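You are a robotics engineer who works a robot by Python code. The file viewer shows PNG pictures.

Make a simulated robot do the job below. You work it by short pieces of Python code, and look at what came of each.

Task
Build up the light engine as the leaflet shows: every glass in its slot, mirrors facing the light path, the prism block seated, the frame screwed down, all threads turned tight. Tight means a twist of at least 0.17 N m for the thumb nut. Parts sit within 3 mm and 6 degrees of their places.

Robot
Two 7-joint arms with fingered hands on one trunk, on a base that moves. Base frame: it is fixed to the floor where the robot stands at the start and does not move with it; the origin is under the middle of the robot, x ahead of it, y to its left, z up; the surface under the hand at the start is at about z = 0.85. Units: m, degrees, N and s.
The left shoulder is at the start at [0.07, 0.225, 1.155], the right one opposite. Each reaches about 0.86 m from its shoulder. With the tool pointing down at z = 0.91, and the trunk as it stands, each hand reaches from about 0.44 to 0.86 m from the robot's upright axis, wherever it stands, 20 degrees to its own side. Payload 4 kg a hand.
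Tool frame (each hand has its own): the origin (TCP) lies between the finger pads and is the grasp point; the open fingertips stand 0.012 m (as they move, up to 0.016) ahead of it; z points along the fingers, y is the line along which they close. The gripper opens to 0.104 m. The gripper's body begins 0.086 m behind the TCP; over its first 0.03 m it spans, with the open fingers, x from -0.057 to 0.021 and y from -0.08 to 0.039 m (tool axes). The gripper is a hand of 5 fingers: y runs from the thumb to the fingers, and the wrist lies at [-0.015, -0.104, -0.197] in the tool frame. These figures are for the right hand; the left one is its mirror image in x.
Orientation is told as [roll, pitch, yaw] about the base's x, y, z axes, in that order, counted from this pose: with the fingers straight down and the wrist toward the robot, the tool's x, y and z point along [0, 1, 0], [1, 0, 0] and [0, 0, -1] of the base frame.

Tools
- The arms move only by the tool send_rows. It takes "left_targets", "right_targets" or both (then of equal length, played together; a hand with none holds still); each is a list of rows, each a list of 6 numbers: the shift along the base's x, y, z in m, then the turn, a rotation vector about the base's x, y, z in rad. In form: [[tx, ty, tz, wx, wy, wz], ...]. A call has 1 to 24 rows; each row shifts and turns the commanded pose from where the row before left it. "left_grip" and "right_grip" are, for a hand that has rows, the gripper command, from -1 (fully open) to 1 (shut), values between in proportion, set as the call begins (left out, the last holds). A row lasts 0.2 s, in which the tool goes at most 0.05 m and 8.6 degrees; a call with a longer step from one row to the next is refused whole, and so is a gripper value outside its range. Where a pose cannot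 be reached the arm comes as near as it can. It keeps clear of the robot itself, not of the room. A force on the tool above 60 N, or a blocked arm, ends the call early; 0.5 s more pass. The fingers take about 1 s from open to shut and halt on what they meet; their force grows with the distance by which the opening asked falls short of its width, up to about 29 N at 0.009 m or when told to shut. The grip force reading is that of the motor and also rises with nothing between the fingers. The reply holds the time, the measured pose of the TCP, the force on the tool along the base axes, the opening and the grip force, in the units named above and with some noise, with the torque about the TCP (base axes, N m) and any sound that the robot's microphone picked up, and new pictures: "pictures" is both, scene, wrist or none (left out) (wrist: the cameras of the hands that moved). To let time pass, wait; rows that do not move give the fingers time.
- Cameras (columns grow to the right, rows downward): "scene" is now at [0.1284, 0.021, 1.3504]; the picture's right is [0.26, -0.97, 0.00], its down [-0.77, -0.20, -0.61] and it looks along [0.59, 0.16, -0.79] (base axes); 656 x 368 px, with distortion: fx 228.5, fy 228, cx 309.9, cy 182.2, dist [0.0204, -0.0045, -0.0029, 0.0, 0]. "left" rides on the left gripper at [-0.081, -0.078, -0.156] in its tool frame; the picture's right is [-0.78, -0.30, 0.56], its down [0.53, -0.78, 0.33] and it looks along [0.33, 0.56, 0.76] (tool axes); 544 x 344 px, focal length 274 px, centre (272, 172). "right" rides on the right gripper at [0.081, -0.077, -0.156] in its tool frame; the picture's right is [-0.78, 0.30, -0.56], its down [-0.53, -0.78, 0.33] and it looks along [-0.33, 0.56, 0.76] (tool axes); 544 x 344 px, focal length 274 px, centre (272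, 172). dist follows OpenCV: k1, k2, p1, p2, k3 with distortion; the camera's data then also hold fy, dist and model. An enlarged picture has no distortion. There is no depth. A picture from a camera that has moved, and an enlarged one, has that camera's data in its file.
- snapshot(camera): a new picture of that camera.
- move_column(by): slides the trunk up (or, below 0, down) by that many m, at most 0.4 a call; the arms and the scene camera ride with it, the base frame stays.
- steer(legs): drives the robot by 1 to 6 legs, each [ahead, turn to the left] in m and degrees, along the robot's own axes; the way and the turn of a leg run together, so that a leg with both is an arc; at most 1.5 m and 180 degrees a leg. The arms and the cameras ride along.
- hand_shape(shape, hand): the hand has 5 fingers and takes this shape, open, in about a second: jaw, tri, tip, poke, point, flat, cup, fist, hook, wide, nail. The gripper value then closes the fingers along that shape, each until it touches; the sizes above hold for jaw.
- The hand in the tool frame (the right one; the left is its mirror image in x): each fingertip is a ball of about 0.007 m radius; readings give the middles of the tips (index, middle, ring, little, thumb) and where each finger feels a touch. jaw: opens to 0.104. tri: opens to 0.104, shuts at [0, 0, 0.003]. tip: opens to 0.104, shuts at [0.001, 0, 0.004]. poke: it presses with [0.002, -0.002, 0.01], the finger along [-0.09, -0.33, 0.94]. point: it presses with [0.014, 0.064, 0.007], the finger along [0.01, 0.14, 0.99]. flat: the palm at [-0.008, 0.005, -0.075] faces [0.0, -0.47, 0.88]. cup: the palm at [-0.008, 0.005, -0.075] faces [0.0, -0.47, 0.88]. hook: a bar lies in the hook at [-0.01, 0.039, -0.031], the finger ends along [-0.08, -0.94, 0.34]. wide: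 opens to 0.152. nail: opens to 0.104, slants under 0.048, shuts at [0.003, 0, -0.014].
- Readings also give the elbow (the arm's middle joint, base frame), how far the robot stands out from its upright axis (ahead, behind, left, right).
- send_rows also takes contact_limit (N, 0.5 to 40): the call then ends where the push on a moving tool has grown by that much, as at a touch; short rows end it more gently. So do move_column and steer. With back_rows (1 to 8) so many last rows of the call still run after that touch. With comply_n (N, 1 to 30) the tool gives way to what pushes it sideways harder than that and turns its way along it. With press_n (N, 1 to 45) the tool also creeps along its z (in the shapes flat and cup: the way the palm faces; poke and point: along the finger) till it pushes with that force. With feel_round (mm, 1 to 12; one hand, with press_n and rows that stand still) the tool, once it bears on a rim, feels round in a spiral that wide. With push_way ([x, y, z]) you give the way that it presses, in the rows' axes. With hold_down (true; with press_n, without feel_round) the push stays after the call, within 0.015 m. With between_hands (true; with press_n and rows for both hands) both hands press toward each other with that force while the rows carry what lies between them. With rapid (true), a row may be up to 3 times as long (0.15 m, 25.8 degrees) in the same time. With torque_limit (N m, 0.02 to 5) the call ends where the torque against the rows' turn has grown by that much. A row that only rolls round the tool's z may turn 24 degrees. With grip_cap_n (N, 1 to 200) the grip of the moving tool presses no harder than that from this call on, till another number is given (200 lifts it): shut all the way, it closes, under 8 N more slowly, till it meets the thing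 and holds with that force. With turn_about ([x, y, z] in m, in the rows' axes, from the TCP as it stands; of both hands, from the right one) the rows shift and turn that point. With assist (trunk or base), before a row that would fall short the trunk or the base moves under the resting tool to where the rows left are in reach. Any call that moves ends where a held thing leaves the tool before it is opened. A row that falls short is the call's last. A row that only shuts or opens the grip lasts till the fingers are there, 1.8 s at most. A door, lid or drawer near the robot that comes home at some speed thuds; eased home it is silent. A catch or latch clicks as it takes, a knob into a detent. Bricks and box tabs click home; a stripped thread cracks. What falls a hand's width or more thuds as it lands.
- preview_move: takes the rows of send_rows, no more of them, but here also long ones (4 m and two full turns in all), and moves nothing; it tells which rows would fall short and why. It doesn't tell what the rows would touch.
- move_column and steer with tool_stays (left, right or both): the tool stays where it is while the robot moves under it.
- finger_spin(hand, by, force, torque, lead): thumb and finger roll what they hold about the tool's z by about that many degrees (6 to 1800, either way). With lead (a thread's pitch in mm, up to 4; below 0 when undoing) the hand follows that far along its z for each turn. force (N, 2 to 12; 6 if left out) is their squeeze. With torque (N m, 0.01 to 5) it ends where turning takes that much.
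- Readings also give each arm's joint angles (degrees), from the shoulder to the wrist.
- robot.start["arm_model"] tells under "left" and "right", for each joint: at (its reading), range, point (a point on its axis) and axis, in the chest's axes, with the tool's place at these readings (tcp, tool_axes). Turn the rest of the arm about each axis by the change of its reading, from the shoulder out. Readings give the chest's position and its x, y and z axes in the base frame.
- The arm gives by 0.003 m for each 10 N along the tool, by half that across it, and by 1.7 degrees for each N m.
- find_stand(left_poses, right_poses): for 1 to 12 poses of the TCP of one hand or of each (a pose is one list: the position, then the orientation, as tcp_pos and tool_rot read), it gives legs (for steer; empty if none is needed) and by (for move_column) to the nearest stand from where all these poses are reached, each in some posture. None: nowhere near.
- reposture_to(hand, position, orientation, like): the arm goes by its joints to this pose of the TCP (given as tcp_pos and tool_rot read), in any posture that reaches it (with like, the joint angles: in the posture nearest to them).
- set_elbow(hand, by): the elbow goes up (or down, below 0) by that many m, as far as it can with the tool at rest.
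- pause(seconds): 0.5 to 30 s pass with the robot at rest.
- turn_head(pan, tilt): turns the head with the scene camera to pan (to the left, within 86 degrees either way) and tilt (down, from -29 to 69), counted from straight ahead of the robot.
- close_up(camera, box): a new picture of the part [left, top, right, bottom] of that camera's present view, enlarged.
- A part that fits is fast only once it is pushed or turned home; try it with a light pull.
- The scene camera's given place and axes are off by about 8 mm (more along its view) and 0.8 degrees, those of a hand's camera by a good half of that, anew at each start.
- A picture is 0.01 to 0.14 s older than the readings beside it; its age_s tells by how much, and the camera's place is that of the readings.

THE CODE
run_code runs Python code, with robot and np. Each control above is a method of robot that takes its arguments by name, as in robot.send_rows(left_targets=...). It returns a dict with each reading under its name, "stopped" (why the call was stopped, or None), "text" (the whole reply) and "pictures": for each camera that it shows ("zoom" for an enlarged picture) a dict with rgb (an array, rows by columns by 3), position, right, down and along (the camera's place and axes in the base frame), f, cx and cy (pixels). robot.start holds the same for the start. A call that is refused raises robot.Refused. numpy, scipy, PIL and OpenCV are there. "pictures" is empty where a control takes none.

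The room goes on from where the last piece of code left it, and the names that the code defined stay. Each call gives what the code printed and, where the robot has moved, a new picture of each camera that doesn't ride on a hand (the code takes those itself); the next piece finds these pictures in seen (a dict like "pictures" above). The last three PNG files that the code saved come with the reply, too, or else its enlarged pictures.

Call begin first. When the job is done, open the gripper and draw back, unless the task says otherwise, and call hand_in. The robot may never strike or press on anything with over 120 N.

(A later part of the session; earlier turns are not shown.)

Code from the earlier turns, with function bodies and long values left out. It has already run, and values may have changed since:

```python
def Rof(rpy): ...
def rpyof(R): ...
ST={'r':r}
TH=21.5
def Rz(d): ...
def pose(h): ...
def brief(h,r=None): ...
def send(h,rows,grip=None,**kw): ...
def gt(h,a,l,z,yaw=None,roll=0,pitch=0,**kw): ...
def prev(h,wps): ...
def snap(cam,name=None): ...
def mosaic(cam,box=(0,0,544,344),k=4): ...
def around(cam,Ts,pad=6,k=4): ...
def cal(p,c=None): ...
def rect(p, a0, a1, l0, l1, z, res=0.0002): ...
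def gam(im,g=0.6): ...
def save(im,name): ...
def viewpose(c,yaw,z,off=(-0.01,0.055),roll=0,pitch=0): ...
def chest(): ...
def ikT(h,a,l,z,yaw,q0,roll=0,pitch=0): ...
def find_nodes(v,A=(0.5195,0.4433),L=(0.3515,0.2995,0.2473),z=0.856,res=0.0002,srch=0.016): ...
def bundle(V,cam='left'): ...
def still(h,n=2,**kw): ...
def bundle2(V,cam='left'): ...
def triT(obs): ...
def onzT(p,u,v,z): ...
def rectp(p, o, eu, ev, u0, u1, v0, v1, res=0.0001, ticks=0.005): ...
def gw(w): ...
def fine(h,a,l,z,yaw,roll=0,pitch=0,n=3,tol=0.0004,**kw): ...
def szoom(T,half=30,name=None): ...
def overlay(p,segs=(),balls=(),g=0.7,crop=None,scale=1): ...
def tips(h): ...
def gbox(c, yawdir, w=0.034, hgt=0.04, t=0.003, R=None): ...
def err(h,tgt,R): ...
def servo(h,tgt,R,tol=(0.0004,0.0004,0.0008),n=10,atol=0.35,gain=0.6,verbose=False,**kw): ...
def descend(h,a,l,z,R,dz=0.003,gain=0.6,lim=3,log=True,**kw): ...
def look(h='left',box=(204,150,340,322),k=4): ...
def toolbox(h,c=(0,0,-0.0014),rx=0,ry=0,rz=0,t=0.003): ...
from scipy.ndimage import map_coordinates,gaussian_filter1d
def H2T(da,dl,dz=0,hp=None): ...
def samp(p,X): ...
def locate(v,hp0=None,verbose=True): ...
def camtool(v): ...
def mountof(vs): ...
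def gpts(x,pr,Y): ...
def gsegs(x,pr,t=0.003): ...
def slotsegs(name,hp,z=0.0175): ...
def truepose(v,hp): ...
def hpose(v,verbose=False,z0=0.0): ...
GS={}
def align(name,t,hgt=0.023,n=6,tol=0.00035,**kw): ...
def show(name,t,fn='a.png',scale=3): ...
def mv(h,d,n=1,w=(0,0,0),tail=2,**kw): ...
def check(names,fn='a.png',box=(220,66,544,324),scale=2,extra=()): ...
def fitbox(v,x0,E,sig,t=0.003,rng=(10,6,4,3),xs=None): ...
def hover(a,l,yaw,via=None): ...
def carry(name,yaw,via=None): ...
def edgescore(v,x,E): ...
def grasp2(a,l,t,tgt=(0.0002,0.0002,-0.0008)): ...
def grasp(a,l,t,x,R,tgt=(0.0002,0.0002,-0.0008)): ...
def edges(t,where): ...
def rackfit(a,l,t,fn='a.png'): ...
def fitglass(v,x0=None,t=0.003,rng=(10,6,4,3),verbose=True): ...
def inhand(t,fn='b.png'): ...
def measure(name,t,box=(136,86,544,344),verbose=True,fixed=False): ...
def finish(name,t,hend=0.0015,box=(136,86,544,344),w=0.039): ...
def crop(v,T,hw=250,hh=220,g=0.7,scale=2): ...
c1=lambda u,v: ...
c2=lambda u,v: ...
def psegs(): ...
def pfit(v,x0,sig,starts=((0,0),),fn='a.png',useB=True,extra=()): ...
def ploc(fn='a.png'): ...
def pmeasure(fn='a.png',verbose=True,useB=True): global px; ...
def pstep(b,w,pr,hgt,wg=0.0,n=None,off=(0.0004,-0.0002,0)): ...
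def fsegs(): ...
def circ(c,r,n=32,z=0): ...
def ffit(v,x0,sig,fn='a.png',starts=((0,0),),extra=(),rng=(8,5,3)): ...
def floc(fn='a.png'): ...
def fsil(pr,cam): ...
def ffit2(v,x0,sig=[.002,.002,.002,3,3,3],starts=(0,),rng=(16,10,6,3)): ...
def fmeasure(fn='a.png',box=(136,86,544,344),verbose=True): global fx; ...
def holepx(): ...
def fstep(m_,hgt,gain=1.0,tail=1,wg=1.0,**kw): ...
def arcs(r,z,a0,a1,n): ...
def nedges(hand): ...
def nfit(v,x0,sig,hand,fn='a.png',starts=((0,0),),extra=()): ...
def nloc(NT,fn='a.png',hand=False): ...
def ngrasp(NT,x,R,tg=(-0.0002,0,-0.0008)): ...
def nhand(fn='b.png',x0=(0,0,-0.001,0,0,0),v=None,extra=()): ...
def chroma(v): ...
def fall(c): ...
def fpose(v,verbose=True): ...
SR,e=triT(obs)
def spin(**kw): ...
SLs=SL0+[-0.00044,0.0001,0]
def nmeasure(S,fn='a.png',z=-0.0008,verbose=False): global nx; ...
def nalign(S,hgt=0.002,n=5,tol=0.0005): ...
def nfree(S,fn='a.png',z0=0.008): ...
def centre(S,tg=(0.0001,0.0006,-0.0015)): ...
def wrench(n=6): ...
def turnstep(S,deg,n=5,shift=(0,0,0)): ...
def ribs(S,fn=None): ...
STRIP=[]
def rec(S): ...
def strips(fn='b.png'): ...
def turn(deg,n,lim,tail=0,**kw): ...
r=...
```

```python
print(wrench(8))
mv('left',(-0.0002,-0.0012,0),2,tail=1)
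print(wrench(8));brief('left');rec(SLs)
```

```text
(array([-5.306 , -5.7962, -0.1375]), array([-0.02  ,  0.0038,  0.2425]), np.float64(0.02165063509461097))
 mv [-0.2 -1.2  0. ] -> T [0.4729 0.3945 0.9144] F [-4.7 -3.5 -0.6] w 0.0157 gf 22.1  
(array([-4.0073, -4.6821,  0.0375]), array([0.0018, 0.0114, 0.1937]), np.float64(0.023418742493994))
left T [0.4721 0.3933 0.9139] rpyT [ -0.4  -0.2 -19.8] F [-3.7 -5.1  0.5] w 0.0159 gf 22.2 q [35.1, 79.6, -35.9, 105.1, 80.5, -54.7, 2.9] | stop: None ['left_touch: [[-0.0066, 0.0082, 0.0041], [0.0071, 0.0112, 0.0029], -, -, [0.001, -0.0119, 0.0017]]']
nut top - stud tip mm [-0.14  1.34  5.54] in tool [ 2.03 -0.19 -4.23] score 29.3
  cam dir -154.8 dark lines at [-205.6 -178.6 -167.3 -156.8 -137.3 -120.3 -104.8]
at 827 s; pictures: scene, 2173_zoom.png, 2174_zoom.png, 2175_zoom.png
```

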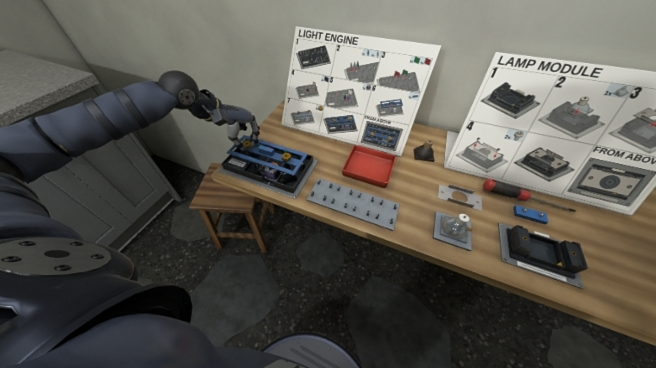

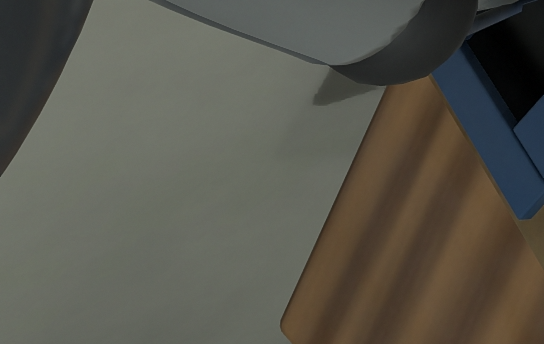

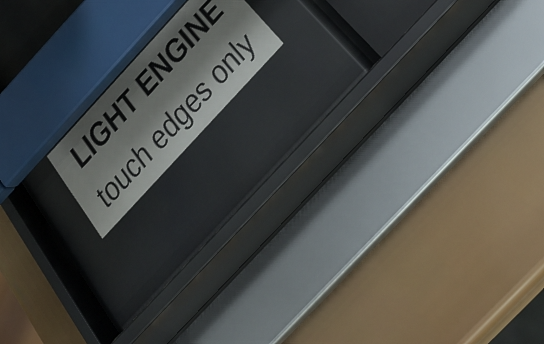

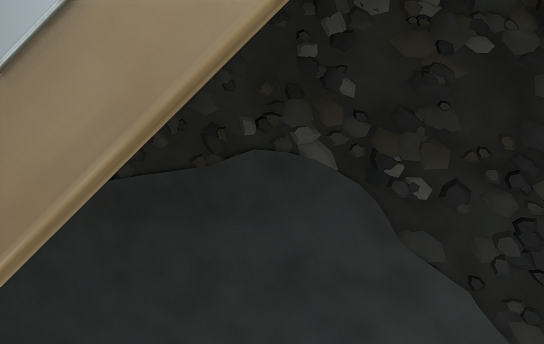

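```python
r=still('left',4,grip=gw(0.036));brief('left');print(wrench(5));rec(SLs)
mv('left',(0,0,0.05),6,contact_limit=4)
gt('left',0.4738,0.2700,0.965,20)
gt('left',0.4738,0.2700,0.926,20,contact_limit=3);brief('left')
print(centre(SR,tg=(0.0003,0.0008,-0.0016)))
print('zero',wrench(6))
top,xt,R=nfree(SR,'a.png',z0=0.0056)
```

```text
left T [0.4735 0.3957 0.914 ] rpyT [ -0.4  -0.2 -19.8] F [0.2 0.  0.1] w 0.0362 gf 0.1 q [35.1, 79.7, -35.9, 105.1, 80.5, -54.7, 2.9] | stop: None []
(array([ 0.0011, -0.2154,  0.2   ]), array([ 0.0189, -0.001 , -0.002 ]), np.float64(0.020396078054371138))
nut top - stud tip mm [-0.12  1.29  5.61] in tool [ 1.33 -0.14 -4.36] score 29.0
  cam dir -155.0 dark lines at [-208.  -192.2 -176.7 -159.2 -149.5 -139.  -122.5 -106.7]
 mv [ 0.  0. 50.] -> T [0.4741 0.3959 0.9641] F [ 0.3  0.2 -0. ] w 0.0361 gf 0.1  
left T [0.4742 0.2698 0.9231] rpyT [ 0.1  0.  19.9] F [ 0.6 -0.   0.1] w 0.0361 gf 0.2 q [47.5, 54.7, -44.4, 121.4, 38.2, -96.8, 67.2] | stop: None []
nut top - stud tip mm [0.12 0.48 5.75] in tool [-0.6  -0.14  7.18] score 29.9
 mv [-0.6 -1.2 -2. ] -> T [0.4745 0.269  0.9219] F [-0.6 -0.2  0. ] w 0.0361 gf 0.0  
 mv [ 0.   0.  -6.8] -> T [0.4733 0.2692 0.9147] F [-0.1 -0.2 -0.2] w 0.0361 gf 0.0  
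nut top - stud tip mm [0.11 0.49 5.73] in tool [ 0.85  0.85 -1.66] score 29.9
 mv [-0.1  0.4  0. ] -> T [0.4732 0.269  0.9164] F [0.2 0.2 0.2] w 0.0361 gf 0.0  
nut top - stud tip mm [0.15 0.47 5.79] in tool [ 0.44  0.89 -0.9 ] score 29.8
True
zero (array([-0.0207,  0.4022, -0.2167]), array([-0.0012, -0.0121, -0.0017]), np.float64(0.025440562537456246))
nut top - stud tip mm [0.11 0.49 5.72] in tool [ 0.58  0.79 -1.29] score 29.9
at 842 s; pictures: scene, a.png
```

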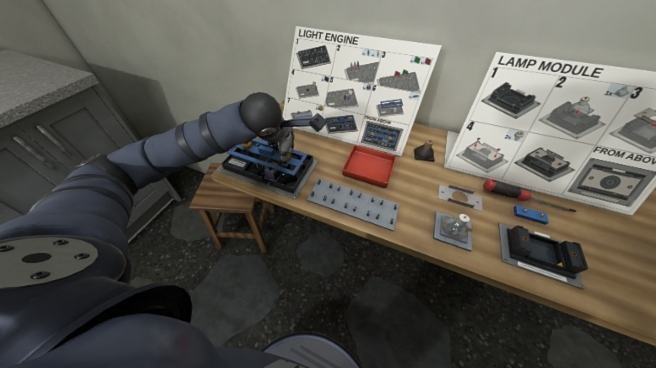

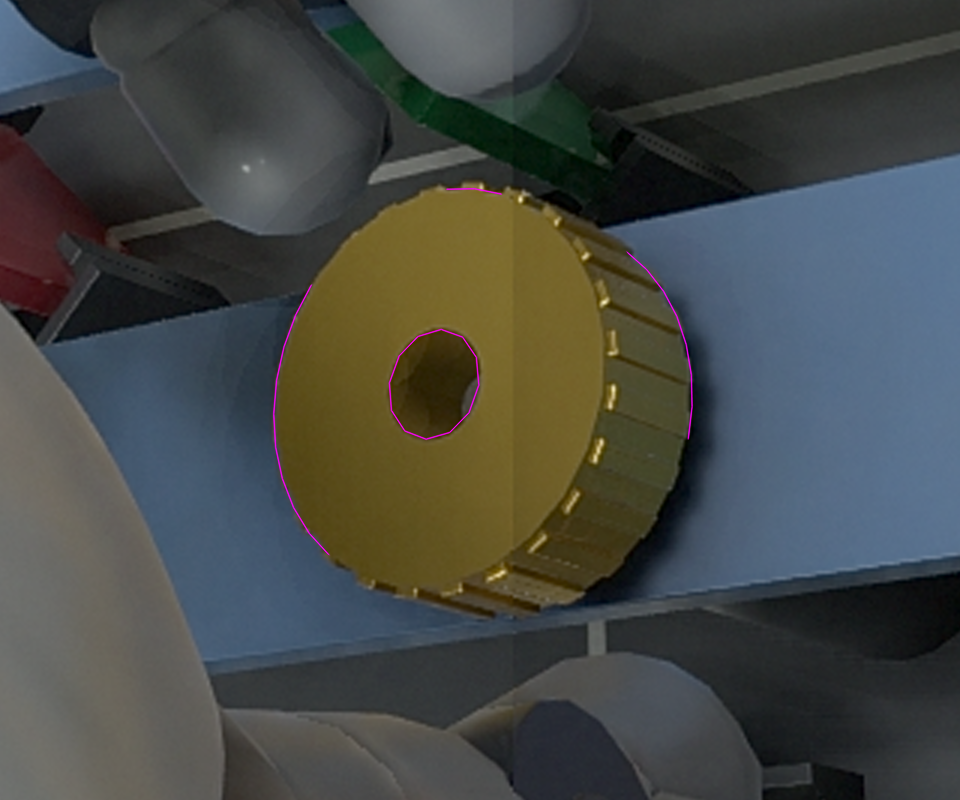

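```python
STRIP.clear();rec(SR)
r=still('left',1,grip=1,grip_cap_n=22);r=still('left',4);brief('left')
print(wrench(3))
Tz=0;tot=0
while tot<62:
    d=8 if Tz<0.15 else 4
    r=turn(d,2,0.3);tot+=d
    F,T,sd=wrench(6);Tz=T[2];print('   >>> tot',tot,'F',F.round(1),'Tz %.3f'%Tz)
    rec(SR)
    if r['stopped'] or np.linalg.norm(F)>10 or Tz>0.23:break
strips();top,xt,R=nfree(SR,'a.png',z0=0.0056)
```

```text
nut top - stud tip mm [0.1  0.49 5.73] in tool [ 0.59  0.79 -1.27] score 29.8
  cam dir -114.5 dark lines at [-160.5 -151.  -138.  -121.7 -105.5  -89.5  -73.7  -58. ]
left T [0.4737 0.2671 0.9147] rpyT [ 0.1  0.1 19.8] F [ 0.9 -2.8 -0.6] w 0.0159 gf 22.3 q [46.4, 54.5, -44.8, 121.4, 37.2, -95.9, 67.6] | stop: None ['left_touch: [[-0.0056, 0.0095, 0.0034], [0.0084, 0.0114, 0.0027], -, -, [0.001, -0.0126, 0.0019]]']
(array([ 0.8929, -2.6446,  0.3667]), array([-0.0333, -0.0299, -0.01  ]), np.float64(0.008164965809277261))
left T [0.4736 0.2675 0.915 ] rpyT [ 0.2 -0.2 11.9] F [-1.7 -2.7 -0.1] w 0.0154 gf 22.6 q [46.1, 57.7, -45.1, 121.7, 40.3, -89.1, 61.3] | stop: None ['left_touch: [[-0.0061, 0.0088, 0.0037], [0.008, 0.0105, 0.0032], -, -, [0.0, -0.0118, 0.0033]]']
   T [-0.03, 0.03, 0.06] tips [[-0.0092, 0.0133, 0.0039], [0.0093, 0.0139, 0.0028], [0.0252, -0.0037, -0.0654], [0.0369, -0.0048, -0.0701], [-0.002, -0.0167, 0.0022]] t 846.4
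   >>> tot 8 F [-1.3 -3.6 -0.3] Tz 0.095
nut top - stud tip mm [0.08 0.54 5.84] in tool [ 1.88  1.   -0.94] score 28.7
  cam dir -122.1 dark lines at [-155.3 -137.6 -127.1 -105.6  -89.6  -73.6]
left T [0.4724 0.2685 0.9155] rpyT [0.2 0.  3.9] F [-2.5 -2.9 -0.1] w 0.0152 gf 22.3 q [45.2, 60.3, -44.2, 121.2, 44.5, -82.6, 53.4] | stop: None ['left_touch: [[-0.0059, 0.01, 0.004], [0.0068, 0.0096, 0.003], -, -, [0.0029, -0.0121, 0.0021]]']
   T [-0.02, -0.03, 0.14] tips [[-0.0092, 0.0133, 0.0039], [0.0091, 0.0143, 0.003], [0.0252, -0.0037, -0.0654], [0.0369, -0.0048, -0.0701], [0.0046, -0.0167, 0.0016]] t 849.3
   >>> tot 16 F [-1.7 -1.1 -0.2] Tz 0.065
nut top - stud tip mm [0.22 0.47 5.71] in tool [-0.    0.45 -0.84] score 29.3
  cam dir -130.4 dark lines at [-182.6 -156.1 -140.9 -124.6 -108.6  -92.9  -76.4]
left T [0.4741 0.2693 0.9151] rpyT [ 0.3  0.1 -4. ] F [-2.5  3.7 -0.5] w 0.0151 gf 21.6 q [44.9, 62.2, -43.5, 120.1, 49.2, -77.3, 44.7] | stop: None ['left_touch: [[-0.0051, 0.0097, 0.0032], [0.006, 0.0096, 0.0025], -, -, [-0.0014, -0.0131, 0.0031]]']
   T [-0.03, -0.03, 0.06] tips [[-0.0083, 0.0135, 0.0038], [0.0088, 0.0129, 0.0029], [0.0252, -0.0037, -0.0654], [0.0369, -0.0048, -0.0701], [-0.0013, -0.0172, 0.0028]] t 853.0
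   >>> tot 24 F [-2.   3.   0.2] Tz 0.060
nut top - stud tip mm [0.58 0.09 5.15] in tool [ 0.11  0.58 -0.4 ] score 28.1
  cam dir -137.8 dark lines at [-182.5 -156.3 -140.3 -124.  -108.   -91.8]
left T [0.474  0.2692 0.9151] rpyT [  0.1   0.  -11.8] F [-1.2  2.9 -0.1] w 0.015 gf 22.1 q [44.3, 64.0, -42.9, 118.7, 54.7, -71.9, 35.6] | stop: None ['left_touch: [[-0.0059, 0.0096, 0.0044], [0.0058, 0.01, 0.0028], -, -, [-0.0009, -0.0126, 0.0022]]']
   T [0.0, 0.0, 0.12] tips [[-0.0083, 0.0135, 0.0038], [0.0088, 0.0129, 0.0029], [0.0252, -0.0037, -0.0654], [0.0369, -0.0048, -0.0701], [-0.0009, -0.0173, 0.0027]] t 855.8
   >>> tot 32 F [-1.8  2.8  0.1] Tz 0.140
nut top - stud tip mm [ 0.59 -0.04  5.57] in tool [ 0.55  0.8  -0.04] score 28.6
  cam dir -146.7 dark lines at [-193.7 -165.9 -148.4 -131.7 -115.4  -98.9]
left T [0.4737 0.2687 0.9151] rpyT [  0.   -0.1 -19.9] F [-1.7  2.5 -0.4] w 0.0152 gf 22.2 q [44.2, 65.2, -42.6, 116.9, 60.7, -67.7, 25.4] | stop: None ['left_touch: [[-0.006, 0.0103, 0.0042], [0.006, 0.0106, 0.0029], -, -, [0.0015, -0.0127, 0.0015]]']
   T [-0.02, 0.02, 0.15] tips [[-0.0083, 0.0135, 0.0038], [0.0093, 0.0143, 0.0035], [0.0252, -0.0037, -0.0654], [0.0369, -0.0048, -0.0701], [0.0015, -0.0172, 0.002]] t 858.4
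   >>> tot 40 F [-2.3  2.8 -0.1] Tz 0.160
nut top - stud tip mm [ 0.75 -0.62  4.12] in tool [-0.75 -0.57 -2.82] score 28.9
  cam dir -156.0 dark lines at [-200.  -171.8 -160.3 -140.  -123.3 -107.3]
left T [0.4737 0.2686 0.915 ] rpyT [  0.1  -0.3 -24. ] F [-2.4  2.8  0.5] w 0.0152 gf 22.0 q [44.2, 65.6, -42.4, 115.7, 64.0, -66.0, 19.7] | stop: None ['left_touch: [[-0.0065, 0.0101, 0.004], [0.0055, 0.011, 0.0029], -, -, [0.0012, -0.013, 0.002]]']
   T [0.0, 0.02, 0.14] tips [[-0.0083, 0.0135, 0.0038], [0.0093, 0.0143, 0.0035], [0.0252, -0.0037, -0.0654], [0.0369, -0.0048, -0.0701], [0.0015, -0.0172, 0.002]] t 860.9
   >>> tot 44 F [-2.4  2.9  0. ] Tz 0.187
nut top - stud tip mm [ 0.75 -0.83  3.92] in tool [-1.32 -1.03 -3.67] score 29.1
  cam dir -160.0 dark lines at [-204.5 -175.5 -164.  -144.  -127.5 -111.8]
left T [0.4736 0.2686 0.915 ] rpyT [  0.3  -0.4 -27.7] F [-2.2  3.1  0.6] w 0.0152 gf 22.2 q [44.2, 65.9, -42.3, 114.7, 67.0, -64.8, 14.6] | stop: None ['left_touch: [[-0.0055, 0.0104, 0.0048], [0.0065, 0.0089, 0.0031], -, -, [0.0018, -0.0132, 0.0021]]']
   T [0.02, 0.0, 0.19] tips [[-0.0083, 0.0135, 0.0038], [0.0093, 0.0143, 0.0035], [0.0252, -0.0037, -0.0654], [0.0369, -0.0048, -0.0701], [0.0015, -0.0172, 0.002]] t 863.3
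   >>> tot 48 F [-2.7  2.7  0. ] Tz 0.152
nut top - stud tip mm [ 0.69 -0.93  4.06] in tool [-0.94 -0.97 -3.81] score 28.3
  cam dir -163.6 dark lines at [-206.6 -178.8 -167.6 -147.6 -131.1 -115.6]
left T [0.4726 0.2677 0.9166] rpyT [  0.3  -0.2 -32.2] F [-3.2  2.3  0.1] w 0.0144 gf 22.5 q [44.5, 65.8, -42.2, 113.2, 70.7, -64.2, 8.2] | stop: None ['left_touch: [[-0.007, 0.0093, 0.0035], [0.0069, 0.0092, 0.0036], -, -, [-0.0005, -0.0132, 0.0026]]']
   T [0.01, 0.0, 0.19] tips [[-0.0091, 0.0124, 0.0038], [0.0103, 0.0129, 0.0025], [0.0252, -0.0037, -0.0654], [0.0369, -0.0048, -0.0701], [-0.0003, -0.0169, 0.0022]] t 866.1
   >>> tot 52 F [-4.1  2.3 -0.4] Tz 0.160
nut top - stud tip mm [ 0.57 -0.76  4.49] in tool [-0.85 -1.07 -3.52] score 28.5
  cam dir -167.1 dark lines at [-207.3 -178.6 -167.3 -146.6 -130.3 -114.8]
left T [0.4727 0.2676 0.9166] rpyT [  0.2  -0.2 -35.9] F [-4.   2.6  0.5] w 0.0148 gf 22.3 q [44.6, 65.7, -42.0, 111.8, 74.0, -63.7, 2.7] | stop: None ['left_touch: [[-0.0061, 0.0102, 0.0039], [0.0064, 0.0095, 0.0033], -, -, [0.0001, -0.0129, 0.0036]]']
   T [-0.05, -0.01, 0.19] tips [[-0.0091, 0.0124, 0.0038], [0.0103, 0.0129, 0.0025], [0.0252, -0.0037, -0.0654], [0.0369, -0.0048, -0.0701], [-0.0008, -0.0171, 0.003]] t 868.5
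   >>> tot 56 F [-3.5  2.1  0.6] Tz 0.202
nut top - stud tip mm [ 0.48 -0.66  4.99] in tool [-0.78 -0.88 -2.61] score 29.1
  cam dir -170.5 dark lines at [-210.7 -190.5 -181.  -170.  -153.7 -132.7 -117. ]
left T [0.4728 0.2676 0.9167] rpyT [  0.2   0.  -39.8] F [-2.4  2.7 -0.3] w 0.0141 gf 22.0 q [45.2, 65.3, -42.0, 110.3, 77.3, -64.3, -2.9] | stop: None ['left_touch: [[-0.0071, 0.0096, 0.004], [0.0058, 0.0111, 0.0041], -, -, [0.0002, -0.0134, 0.0032]]']
   T [0.03, 0.0, 0.19] tips [[-0.0091, 0.0124, 0.0038], [0.0094, 0.014, 0.0049], [0.0252, -0.0037, -0.0654], [0.0369, -0.0048, -0.0701], [-0.0002, -0.0168, 0.0029]] t 871.2
   >>> tot 60 F [-2.9  2.5 -0.2] Tz 0.197
nut top - stud tip mm [ 0.38 -0.41  5.56] in tool [-0.22 -0.42 -1.84] score 28.8
  cam dir -174.4 dark lines at [-216.2 -188.2 -174.4 -163.7 -153.7 -136.7 -120.7]
left T [0.4726 0.2677 0.9167] rpyT [  0.1  -0.3 -43.9] F [-2.1  1.8 -0.6] w 0.0141 gf 22.3 q [45.1, 65.1, -41.6, 108.9, 80.6, -64.2, -8.7] | stop: None ['left_touch: [[-0.0064, 0.0105, 0.0042], [0.0062, 0.0113, 0.0037], -, -, [0.0013, -0.013, 0.0034]]']
   T [0.01, -0.02, 0.23] tips [[-0.0091, 0.0124, 0.0038], [0.0094, 0.014, 0.0049], [0.0252, -0.0037, -0.0654], [0.0369, -0.0048, -0.0701], [-0.0002, -0.0168, 0.0029]] t 873.7
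   >>> tot 64 F [-3.2  2.2  0.1] Tz 0.215
nut top - stud tip mm [ 0.32 -0.3   6.09] in tool [ 0.16 -0.09 -1.26] score 28.4
  cam dir -178.5 dark lines at [-220.  -192.3 -177.8 -162.  -139.8 -123. ]
nut top - stud tip mm [ 0.32 -0.31  6.1 ] in tool [ 0.17 -0.07 -1.24] score 28.6
at 875 s; pictures: scene, b.png, a.png
```

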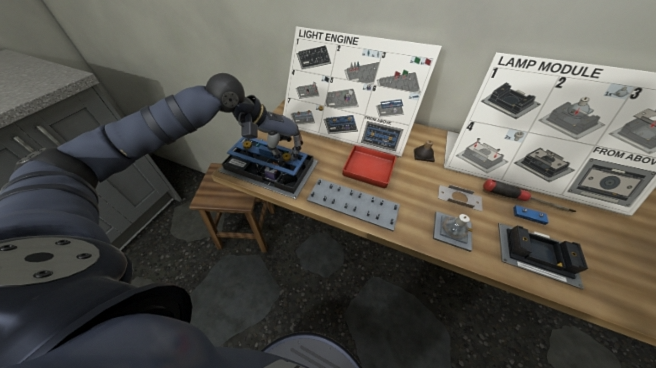

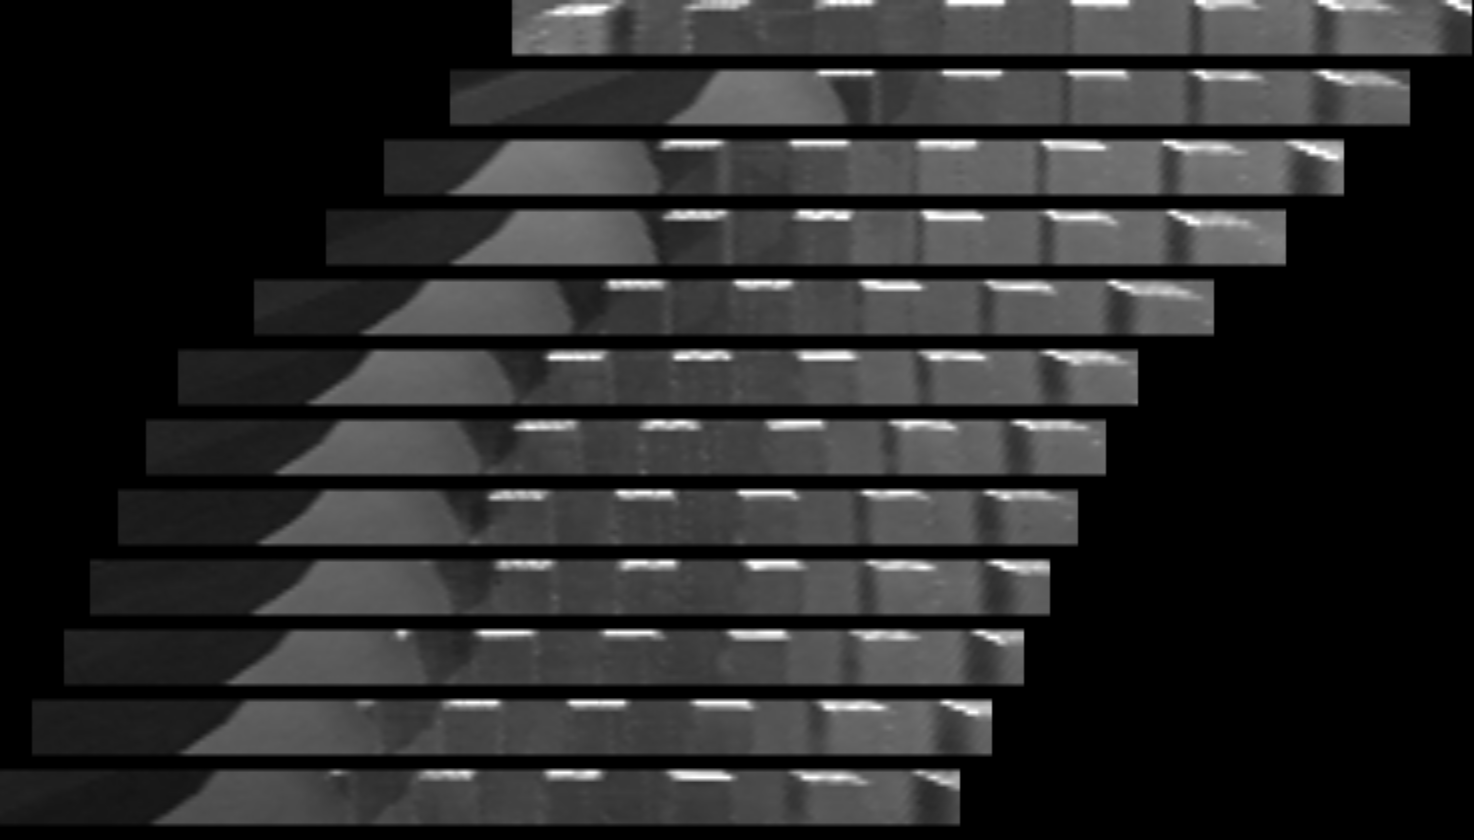

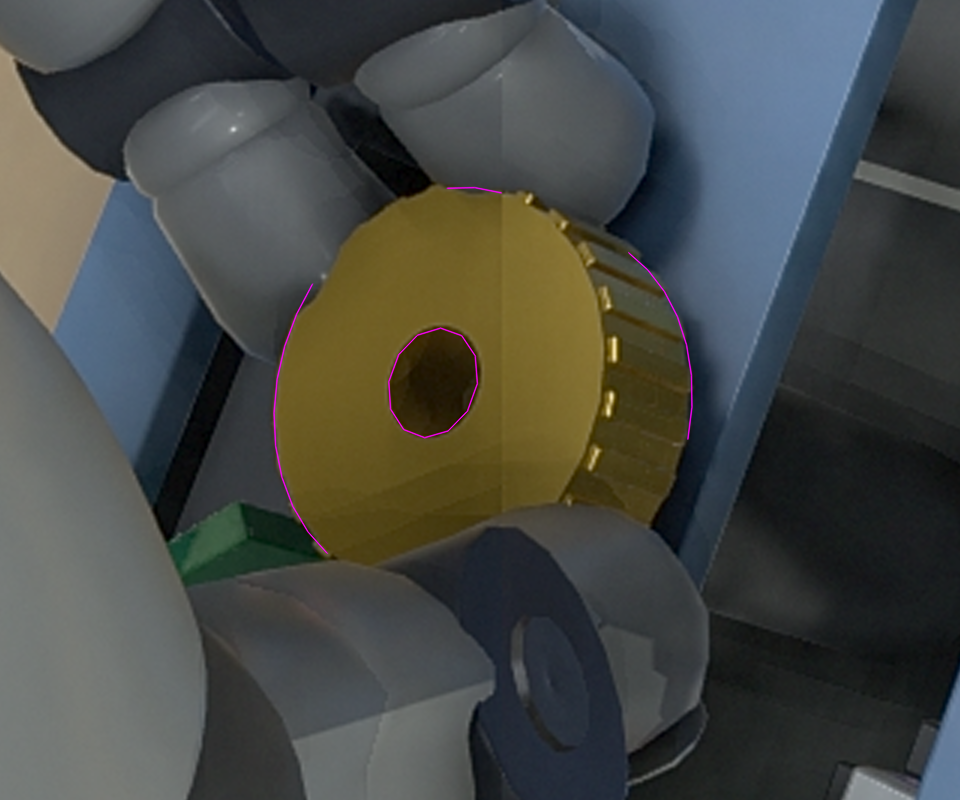

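```python
for k in range(3):
    r=turn(4,2,0.3);tot+=4
    F,T,sd=wrench(10);Tz=T[2];print('   >>> tot',tot,'F',F.round(1),'T',T.round(3))
    rec(SR)
    if r['stopped'] or np.linalg.norm(F)>10 or Tz>0.24:break
strips();top,xt,R=nfree(SR,'a.png',z0=0.0056)
```

```text
left T [0.4718 0.2667 0.9158] rpyT [  0.4  -0.1 -48. ] F [-5.9  0.2 -1. ] w 0.0141 gf 22.5 q [45.6, 64.4, -41.6, 107.5, 83.4, -65.4, -14.3] | stop: None ['left_touch: [[-0.0055, 0.0089, 0.0028], [0.0069, 0.0105, 0.0041], -, -, [0.0019, -0.0133, 0.0027]]']
   T [-0.01, 0.01, 0.12] tips [[-0.009, 0.0107, 0.0027], [0.0081, 0.0156, 0.0041], [0.0252, -0.0037, -0.0654], [0.0369, -0.0048, -0.0701], [0.001, -0.0168, 0.0017]] t 876.3
   >>> tot 68 F [-7.  -0.6 -0.2] T [-0.021 -0.005  0.134]
nut top - stud tip mm [ 0.27 -0.38  6.24] in tool [ 2.76 -0.02 -1.39] score 29.1
  cam dir 178.1 dark lines at [143.1 170.4 182.9 196.9 218.9 234.9]
left T [0.4721 0.267  0.9158] rpyT [  0.   0. -52.] F [-5.5 -0.8 -0.3] w 0.0147 gf 22.2 q [46.1, 63.7, -41.4, 105.6, 86.5, -66.9, -19.7] | stop: None ['left_touch: [[-0.0057, 0.0077, 0.0042], [0.006, 0.0108, 0.0042], -, -, [0.0005, -0.0129, 0.0027]]']
   T [-0.01, -0.01, 0.13] tips [[-0.0085, 0.011, 0.0044], [0.007, 0.0147, 0.0042], [0.0252, -0.0037, -0.0654], [0.0369, -0.0048, -0.0701], [-0.0006, -0.0171, 0.0033]] t 880.6
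   >>> tot 72 F [-6.   0.1 -0.1] T [-0.028 -0.004  0.099]
nut top - stud tip mm [ 0.2  -0.53  6.34] in tool [ 2.34  0.14 -1.7 ] score 28.9
  cam dir 174.0 dark lines at [144.3 170.5 185.  197.  219. ]
left T [0.4711 0.2675 0.9152] rpyT [  0.   -0.2 -56.2] F [-6.1  0.3 -0.4] w 0.0161 gf 22.2 q [46.4, 62.9, -41.2, 103.8, 89.4, -68.3, -25.5] | stop: None ['left_touch: [[-0.0064, 0.0078, 0.0034], [0.008, 0.0113, 0.0031], -, -, [0.0, -0.0123, 0.0014]]']
   T [-0.04, -0.03, 0.13] tips [[-0.0087, 0.0104, 0.003], [0.0089, 0.0154, 0.0026], [0.0252, -0.0037, -0.0654], [0.0369, -0.0048, -0.0701], [-0.0006, -0.0172, 0.0023]] t 884.7
   >>> tot 76 F [-6.7 -0.2  0.2] T [-0.014  0.011  0.163]
nut top - stud tip mm [ 0.11 -0.69  6.43] in tool [ 2.47 -0.04 -1.95] score 28.1
  cam dir 169.9 dark lines at [140.1 162.9 181.4 197.4 219.1]
nut top - stud tip mm [ 0.11 -0.67  6.44] in tool [ 2.49 -0.01 -1.91] score 28.0
at 888 s; pictures: scene, a.png
```

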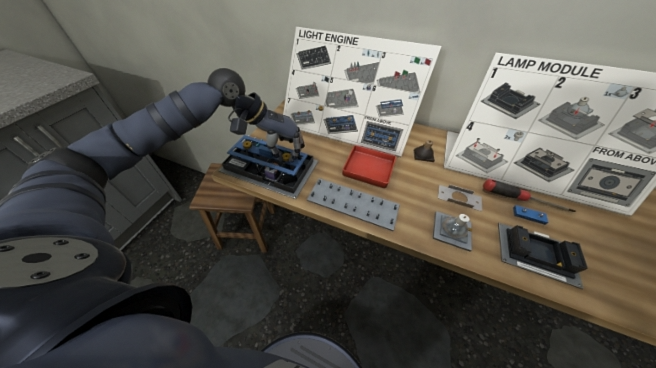

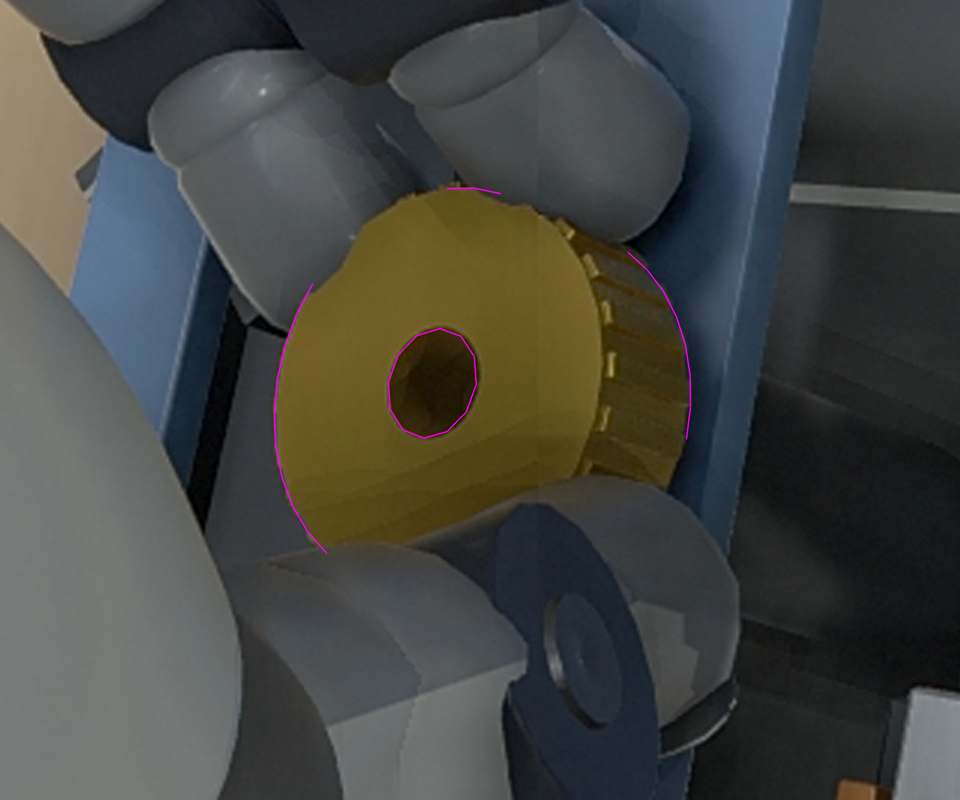

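```python
r=still('left',4,grip=gw(0.037));brief('left');print(wrench(4))
gt('left',0.4736,0.2690,0.9155,15,contact_limit=3);brief('left')
print(centre(SR,tg=(0.0002,0.0006,-0.0018)))
print('zero',wrench(6))
def tighten(S,goal=0.245,maxdeg=56,cap=24):
    STRIP.clear();rec(S)
    r=still('left',1,grip=1,grip_cap_n=cap);r=still('left',4);brief('left')
    F,T,sd=wrench(3);Tz=0;tot=0;print(F,T)
    while tot<maxdeg:
        d=6 if Tz<0.15 else 4
        sh=np.r_[np.clip(F[:2]*0.00025,-0.001,0.001),0]
        r=send('left',[np.r_[Rz(TH)@sh/2,0,0,np.radians(-d/2)]]*2,torque_limit=0.3);tot+=d
        snd=[l for l in r['text'].split('\n') if any(k in l.lower() for k in ('sound','heard','microph'))]
        F,T,sd=wrench(8);Tz=T[2];print('>>> tot',tot,'F',F.round(1),'T',T.round(3),'first',r['left_wrist_torque'][2],'gf',r['left_finger_force'],r['left_touch'],r['stopped'] or '',snd or '')
        rec(S)
        if r['stopped'] or snd or np.linalg.norm(F)>10 or Tz>goal:break
    strips();nfree(S,'a.png',z0=0.0056)
tighten(SR,0.24,44)
```

```text
left T [0.4708 0.2672 0.9153] rpyT [ -0.2  -0.2 -56.1] F [-0.3 -0.2 -0.7] w 0.0385 gf 0.0 q [46.1, 63.2, -41.0, 104.1, 89.4, -68.1, -25.1] | stop: None []
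(array([ 0.0973,  0.0423, -0.025 ]), array([-0.0019,  0.0088,  0.015 ]), np.float64(0.011180339887498949))
left T [0.4763 0.2696 0.9148] rpyT [ 0.4  0.4 14.7] F [0.7 0.4 0.2] w 0.0385 gf 0.1 q [46.0, 55.8, -44.1, 120.8, 39.1, -92.1, 62.6] | stop: None []
nut top - stud tip mm [0.08 0.52 5.88] in tool [ 1.08 -1.94 -0.63] score 29.3
 mv [-2.1  0.2 -0.9] -> T [0.4744 0.2697 0.915 ] F [-0.2 -0.3  0.1] w 0.0385 gf 0.1  
nut top - stud tip mm [0.1  0.51 5.83] in tool [ 0.4   0.02 -1.7 ] score 29.8
True
zero (array([ 0.1757,  0.1278, -0.35  ]), array([-0.009 ,  0.0089, -0.005 ]), np.float64(0.021408720964441883))
nut top - stud tip mm [0.1  0.51 5.84] in tool [ 0.41  0.02 -1.75] score 29.6
  cam dir -119.0 dark lines at [-168.3 -145.5 -129.3 -112.8  -96.8  -81.3  -64.8]
left T [0.4742 0.2696 0.9148] rpyT [ 0.4  0.3 14.6] F [-1.  -2.5 -0.2] w 0.0161 gf 24.4 q [45.6, 56.1, -44.1, 121.2, 39.1, -91.9, 62.7] | stop: None ['left_touch: [[-0.0056, 0.0093, 0.0044], [0.0058, 0.0101, 0.0031], -, -, [-0.0007, -0.0126, 0.0035]]']
[-1.4125 -2.1306 -0.2333] [0.0068 0.0081 0.05  ]
>>> tot 6 F [-1.6 -3.7 -0. ] T [-0.009  0.009  0.084] first 0.12 gf 24.3 [[-0.006, 0.0094, 0.0043], [0.0071, 0.0101, 0.0029], None, None, [-0.0007, -0.0128, 0.003]]  
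nut top - stud tip mm [0.18 0.48 5.9 ] in tool [ 0.93  0.4  -1.7 ] score 29.6
  cam dir -124.6 dark lines at [-160.1 -144.3 -134.1 -112.3  -96.6  -80.8]
>>> tot 12 F [-2.3  0.2  0.2] T [-0.026 -0.015  0.011] first 0.15 gf 24.0 [[-0.0069, 0.0093, 0.0042], [0.007, 0.0097, 0.003], None, None, [0.0027, -0.0121, 0.0022]]  
nut top - stud tip mm [0.29 0.41 5.76] in tool [-0.43  0.44 -2.06] score 28.8
  cam dir -131.0 dark lines at [-184.3 -158.8 -143.8 -127.5 -111.3  -95.5  -79.5]
>>> tot 18 F [-0.1  1.7  0.5] T [-0.018 -0.014 -0.049] first -0.01 gf 24.4 [[-0.0059, 0.0109, 0.0034], [0.0069, 0.0092, 0.0032], None, None, [-0.0009, -0.0121, 0.0021]]  
nut top - stud tip mm [0.64 0.03 5.7 ] in tool [ 0.53  1.72 -1.03] score 29.4
  cam dir -137.2 dark lines at [-184.7 -159.5 -143.2 -127.  -110.5  -94.7]
>>> tot 24 F [0.  2.3 0.3] T [-0.012 -0.04   0.115] first 0.07 gf 24.2 [[-0.0073, 0.0107, 0.0049], [0.0069, 0.0098, 0.0022], None, None, [-0.0012, -0.0121, 0.0026]]  
nut top - stud tip mm [ 0.64 -0.07  5.26] in tool [-0.49  1.37 -1.58] score 28.5
  cam dir -143.9 dark lines at [-189.9 -163.4 -143.6 -126.9 -110.9  -94.4]
>>> tot 30 F [11.5  1.5  3.4] T [-0.002 -0.07   0.097] first 0.28 gf 24.1 [[-0.0079, 0.0132, 0.0072], [0.0074, 0.0093, 0.0021], None, None, [0.0, -0.0118, 0.0021]]  
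nut top - stud tip mm [ 0.65 -0.15  5.53] in tool [-0.72 -5.93  1.46] score 27.9
  cam dir -147.8 dark lines at [-197.8 -181.8 -164.6 -143.1 -126.6 -110.6  -94.3]
nut top - stud tip mm [ 0.64 -0.15  5.52] in tool [-0.72 -5.94  1.44] score 27.8
at 922 s; pictures: scene, b.png, a.png
```

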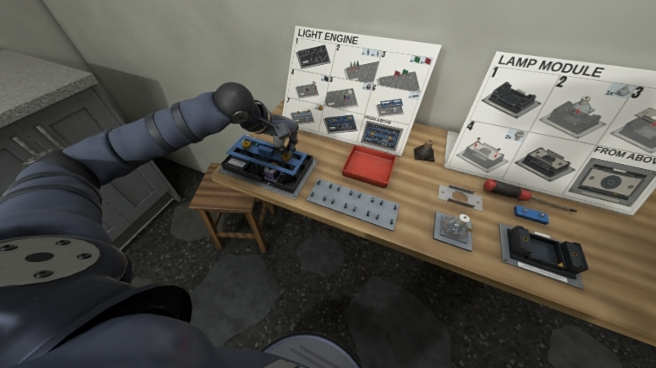

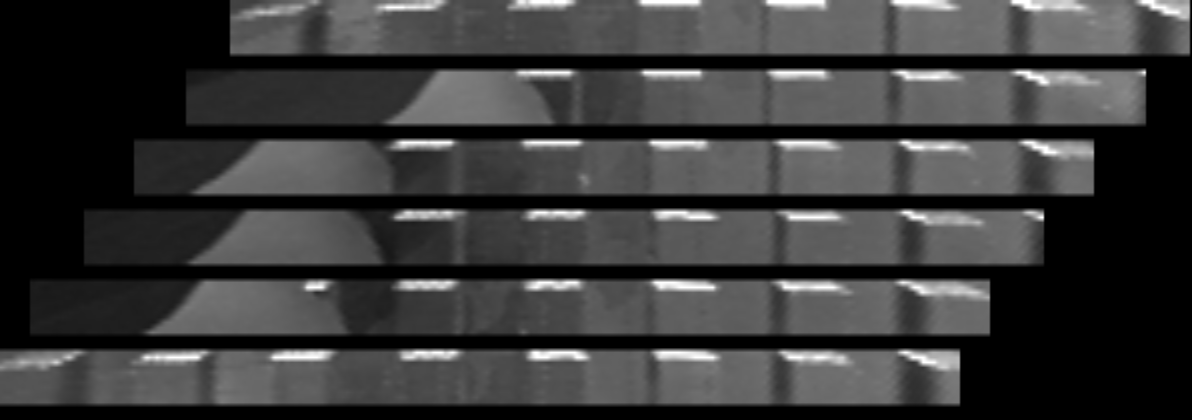

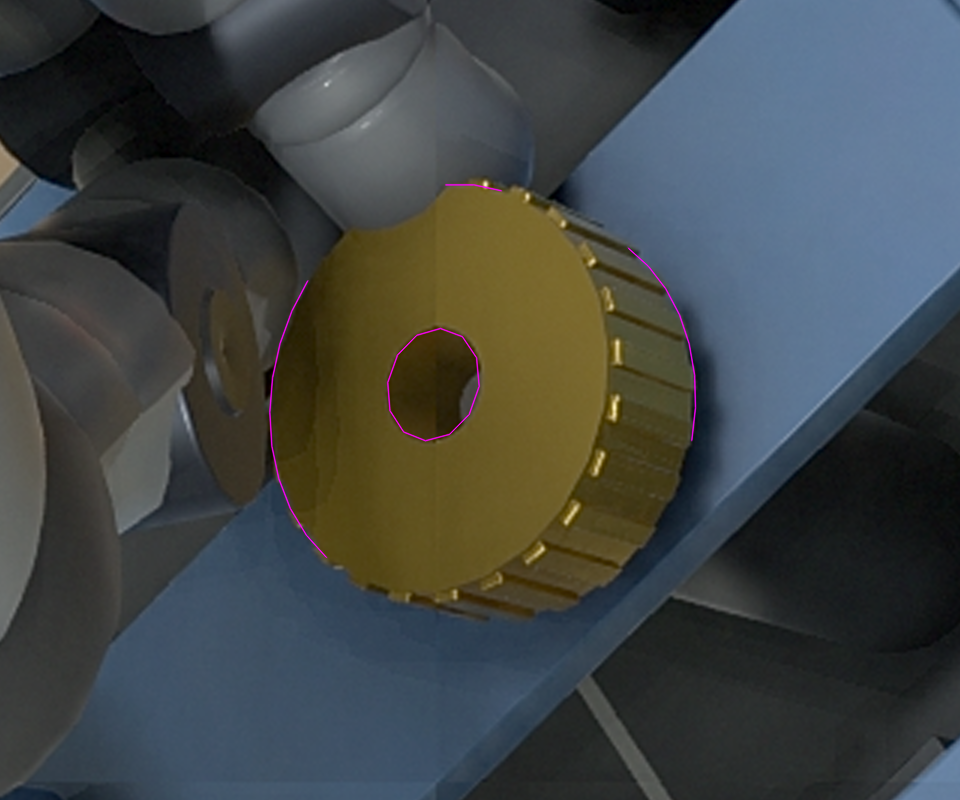

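```python
print(ST['r']['left_fingertips'],ST['r']['left_touch'])
r=still('left',5,grip=gw(0.04));brief('left');print(r['left_fingertips']);print(wrench(4))
nfree(SR,'a.png',z0=0.0056);rec(SR)
```

```text
[[-0.0033, 0.0092, 0.0053], [0.0097, 0.0083, 0.0045], [0.0249, -0.0046, -0.0658], [0.0376, -0.0054, -0.0712], [0.0111, 0.0058, -0.0038]] [[-0.002, 0.0048, 0.0045], None, None, None, [0.0106, 0.0023, 0.0027]]
left T [0.4832 0.2657 0.9256] rpyT [  0.3  -0.9 -15.4] F [-0.5  0.3 -0.8] w 0.0516 gf 0.1 q [46.0, 63.3, -42.7, 116.9, 57.2, -70.9, 30.6] | stop: None []
[[-0.009, 0.0274, 0.0049], [0.0091, 0.027, 0.0032], [0.0252, -0.0069, -0.0545], [0.0365, -0.0083, -0.062], [-0.004, -0.0353, 0.0023]]
(array([-0.2664,  0.3468,  0.525 ]), array([ 0.0093, -0.0037,  0.005 ]), np.float64(0.022912878474779196))
nut top - stud tip mm [ 0.64 -0.14  5.48] in tool [ 0.15 -7.22  3.49] score 29.6
nut top - stud tip mm [ 0.64 -0.13  5.48] in tool [ 0.16 -7.22  3.51] score 29.6
  cam dir -147.5 dark lines at [-181.5 -165.  -143.3 -126.5 -110.8  -93.8]
at 927 s; pictures: scene, a.png
```

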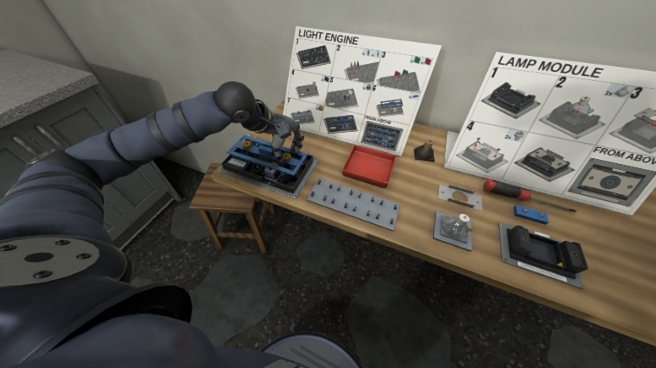

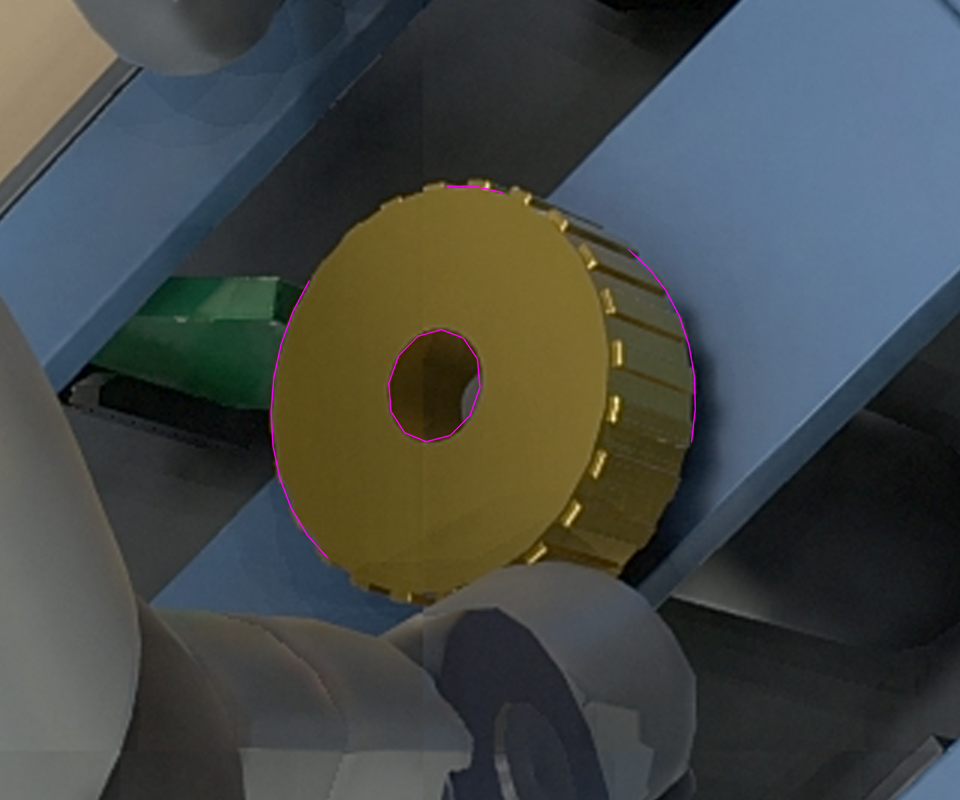

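```python
mv('left',(-0.003,0.001,0.012),3,contact_limit=3)
r=still('left',4,grip=gw(0.037))
gt('left',0.4742,0.2696,0.93,12,contact_limit=3);brief('left')
print(centre(SR,tg=(0.0002,0.0006,-0.0020)))
print('zero',wrench(6))
def deb(S):
    ang,s,o,a0=ribs(S);STRIP.append((ang,o,a0))
    from scipy.signal import find_peaks
    pk,_=find_peaks(-gaussian_filter1d(s,2),distance=36,prominence=3);a=ang[pk];a=a[(a>a0+12)&(a<a0+54)]
    t=a0+(a-a0)/1.08;ph=np.degrees(np.angle(np.exp(1j*np.radians(t*24)).mean()))/24
    print('      rib phase %.1f'%ph,(t%15).round(1));return ph
def tstep(S,d,n=5,k=0.0002):
    F=GS['F'];sh=np.r_[np.clip(F[:2]*k,-0.0008,0.0008),0]
    r=send('left',[np.r_[Rz(TH)@sh/2,0,0,np.radians(-d/2)]]*2,torque_limit=0.3)
    snd=[l for l in r['text'].split('\n') if any(k in l.lower() for k in ('sound','heard','microph'))]
    F,T,sd=wrench(n);GS['F']=F;r2=ST['r']
    print('>>> yaw %.1f'%rpyof(Rz(-TH)@Rof(np.array(r2['left_tool_rot'])))[2],'F',F.round(1),'Tz %.3f'%T[2],'first',r['left_wrist_torque'][2],'gf',r['left_finger_force'],'w',r2['left_grip_width'],'tips x',[t[0] for t in np.array(r2['left_fingertips'])[[0,1,4]].tolist()],r['stopped'] or '',snd or '')
    ph=deb(S)
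    return T[2],bool(r['stopped'] or snd or np.linalg.norm(F)>8 or abs(r2['left_fingertips'][4][0])>0.0055)
STRIP.clear();deb(SR)
r=still('left',1,grip=1,grip_cap_n=15);r=still('left',3);brief('left')
GS['F']=wrench(3)[0];print(GS['F'])
for i in range(7):
    Tz,bad=tstep(SR,5)
    if bad or Tz>0.24:break
strips()
```

```text
mv [-3.  1. 12.] -> T [0.4696 0.2706 0.927 ] F [ 0.6 -0.2 -0.3] w 0.0421 gf 0.0  
left T [0.4743 0.2704 0.9289] rpyT [-0.3  0.2 12.1] F [-0.1  0.2 -0.3] w 0.0354 gf 0.0 q [47.6, 57.7, -43.6, 121.5, 42.9, -90.6, 60.5] | stop: None []
nut top - stud tip mm [0.16 0.49 5.63] in tool [-0.1  -0.49 13.45] score 29.6
 mv [-1.1 -0.7 -2. ] -> T [0.473  0.2692 0.9273] F [ 0.2  0.  -0.1] w 0.0354 gf 0.1  
 mv [  0.    0.  -13.4] -> T [0.4737 0.2684 0.9138] F [0.1 0.3 0.2] w 0.0354 gf 0.1  
nut top - stud tip mm [0.13 0.51 5.87] in tool [ 1.    1.26 -2.29] score 29.8
 mv [0.4 0.7 0.2] -> T [0.4742 0.2699 0.9134] F [-0.4  0.   0. ] w 0.0354 gf 0.1  
nut top - stud tip mm [0.15 0.49 5.89] in tool [-0.29  0.34 -2.37] score 29.7
True
zero (array([-0.016 ,  0.0959,  0.1333]), array([0.0154, 0.0118, 0.0117]), np.float64(0.018633899812498248))
nut top - stud tip mm [0.14 0.5  5.92] in tool [-0.14  0.41 -2.35] score 29.7
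      rib phase 6.6 [6.8 6.4]
left T [0.4739 0.2687 0.9138] rpyT [-0.2  0.2 11.9] F [ 0.7 -2.8  0.2] w 0.0169 gf 14.9 q [45.6, 57.8, -44.4, 121.4, 40.9, -88.6, 60.9] | stop: None ['left_touch: [[-0.0059, 0.0102, 0.004], [0.0124, 0.0143, 0.0115], -, -, [0.0002, -0.0136, 0.0031]]']
[ 1.6654 -2.4115 -0.2667]
>>> yaw 7.3 F [-0.3 -2.6  0.2] Tz 0.002 first -0.04 gf 14.8 w 0.0159 tips x [-0.0089, 0.0075, -0.0002]  
nut top - stud tip mm [0.2  0.48 5.85] in tool [ 1.05  0.19 -2.37] score 29.3
      rib phase 6.8 [7.2 6.7 6.6]
>>> yaw 2.3 F [-1.1 -1.3 -0.5] Tz 0.038 first 0.04 gf 11.0 w 0.0163 tips x [-0.0088, 0.0084, -0.0001]  
nut top - stud tip mm [0.3  0.4  5.81] in tool [ 1.23  0.04 -2.44] score 28.8
      rib phase 6.8 [7.2 6.8 6.4]
>>> yaw -2.5 F [-1.   0.2 -0.6] Tz 0.068 first 0.06 gf 15.0 w 0.016 tips x [-0.0088, 0.0084, -0.0001]  
nut top - stud tip mm [0.66 0.02 5.35] in tool [ 1.25  0.86 -1.37] score 29.4
      rib phase 7.0 [7.1 6.9]
>>> yaw -7.8 F [-1.2  0.3 -0.1] Tz 0.144 first 0.15 gf 15.1 w 0.0154 tips x [-0.0087, 0.0087, -0.0007]  
nut top - stud tip mm [ 0.65 -0.05  5.3 ] in tool [ 0.55  0.66 -1.37] score 29.4
      rib phase 6.8 [6.9 6.8 6.8]
>>> yaw -12.2 F [-0.9  0.8  0.3] Tz 0.236 first 0.24 gf 15.2 w 0.0148 tips x [-0.0087, 0.0077, -0.0005]  
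nut top - stud tip mm [ 0.63 -0.11  5.67] in tool [-0.33  0.59 -1.14] score 29.4
      rib phase 6.7 [6.5 6.5 7. ]
>>> yaw -17.9 F [ 2.2  4.7 -0. ] Tz 0.094 first 0.17 gf 15.2 w 0.0146 tips x [-0.0085, 0.0098, 0.0033]  
nut top - stud tip mm [ 0.6  -0.19  5.56] in tool [-2.95  0.71 -1.04] score 29.5
      rib phase 6.9 [7.  6.8]
>>> yaw -22.8 F [ 0.7  4.8 -0.1] Tz 0.012 first 0.05 gf 14.6 w 0.015 tips x [-0.0085, 0.01, 0.0002]  
nut top - stud tip mm [ 0.7  -0.67  4.38] in tool [-5.29 -0.92 -3.5 ] score 29.1
      rib phase 5.8 [5.4 6.2 5.7]
at 957 s; pictures: scene, b.png
```

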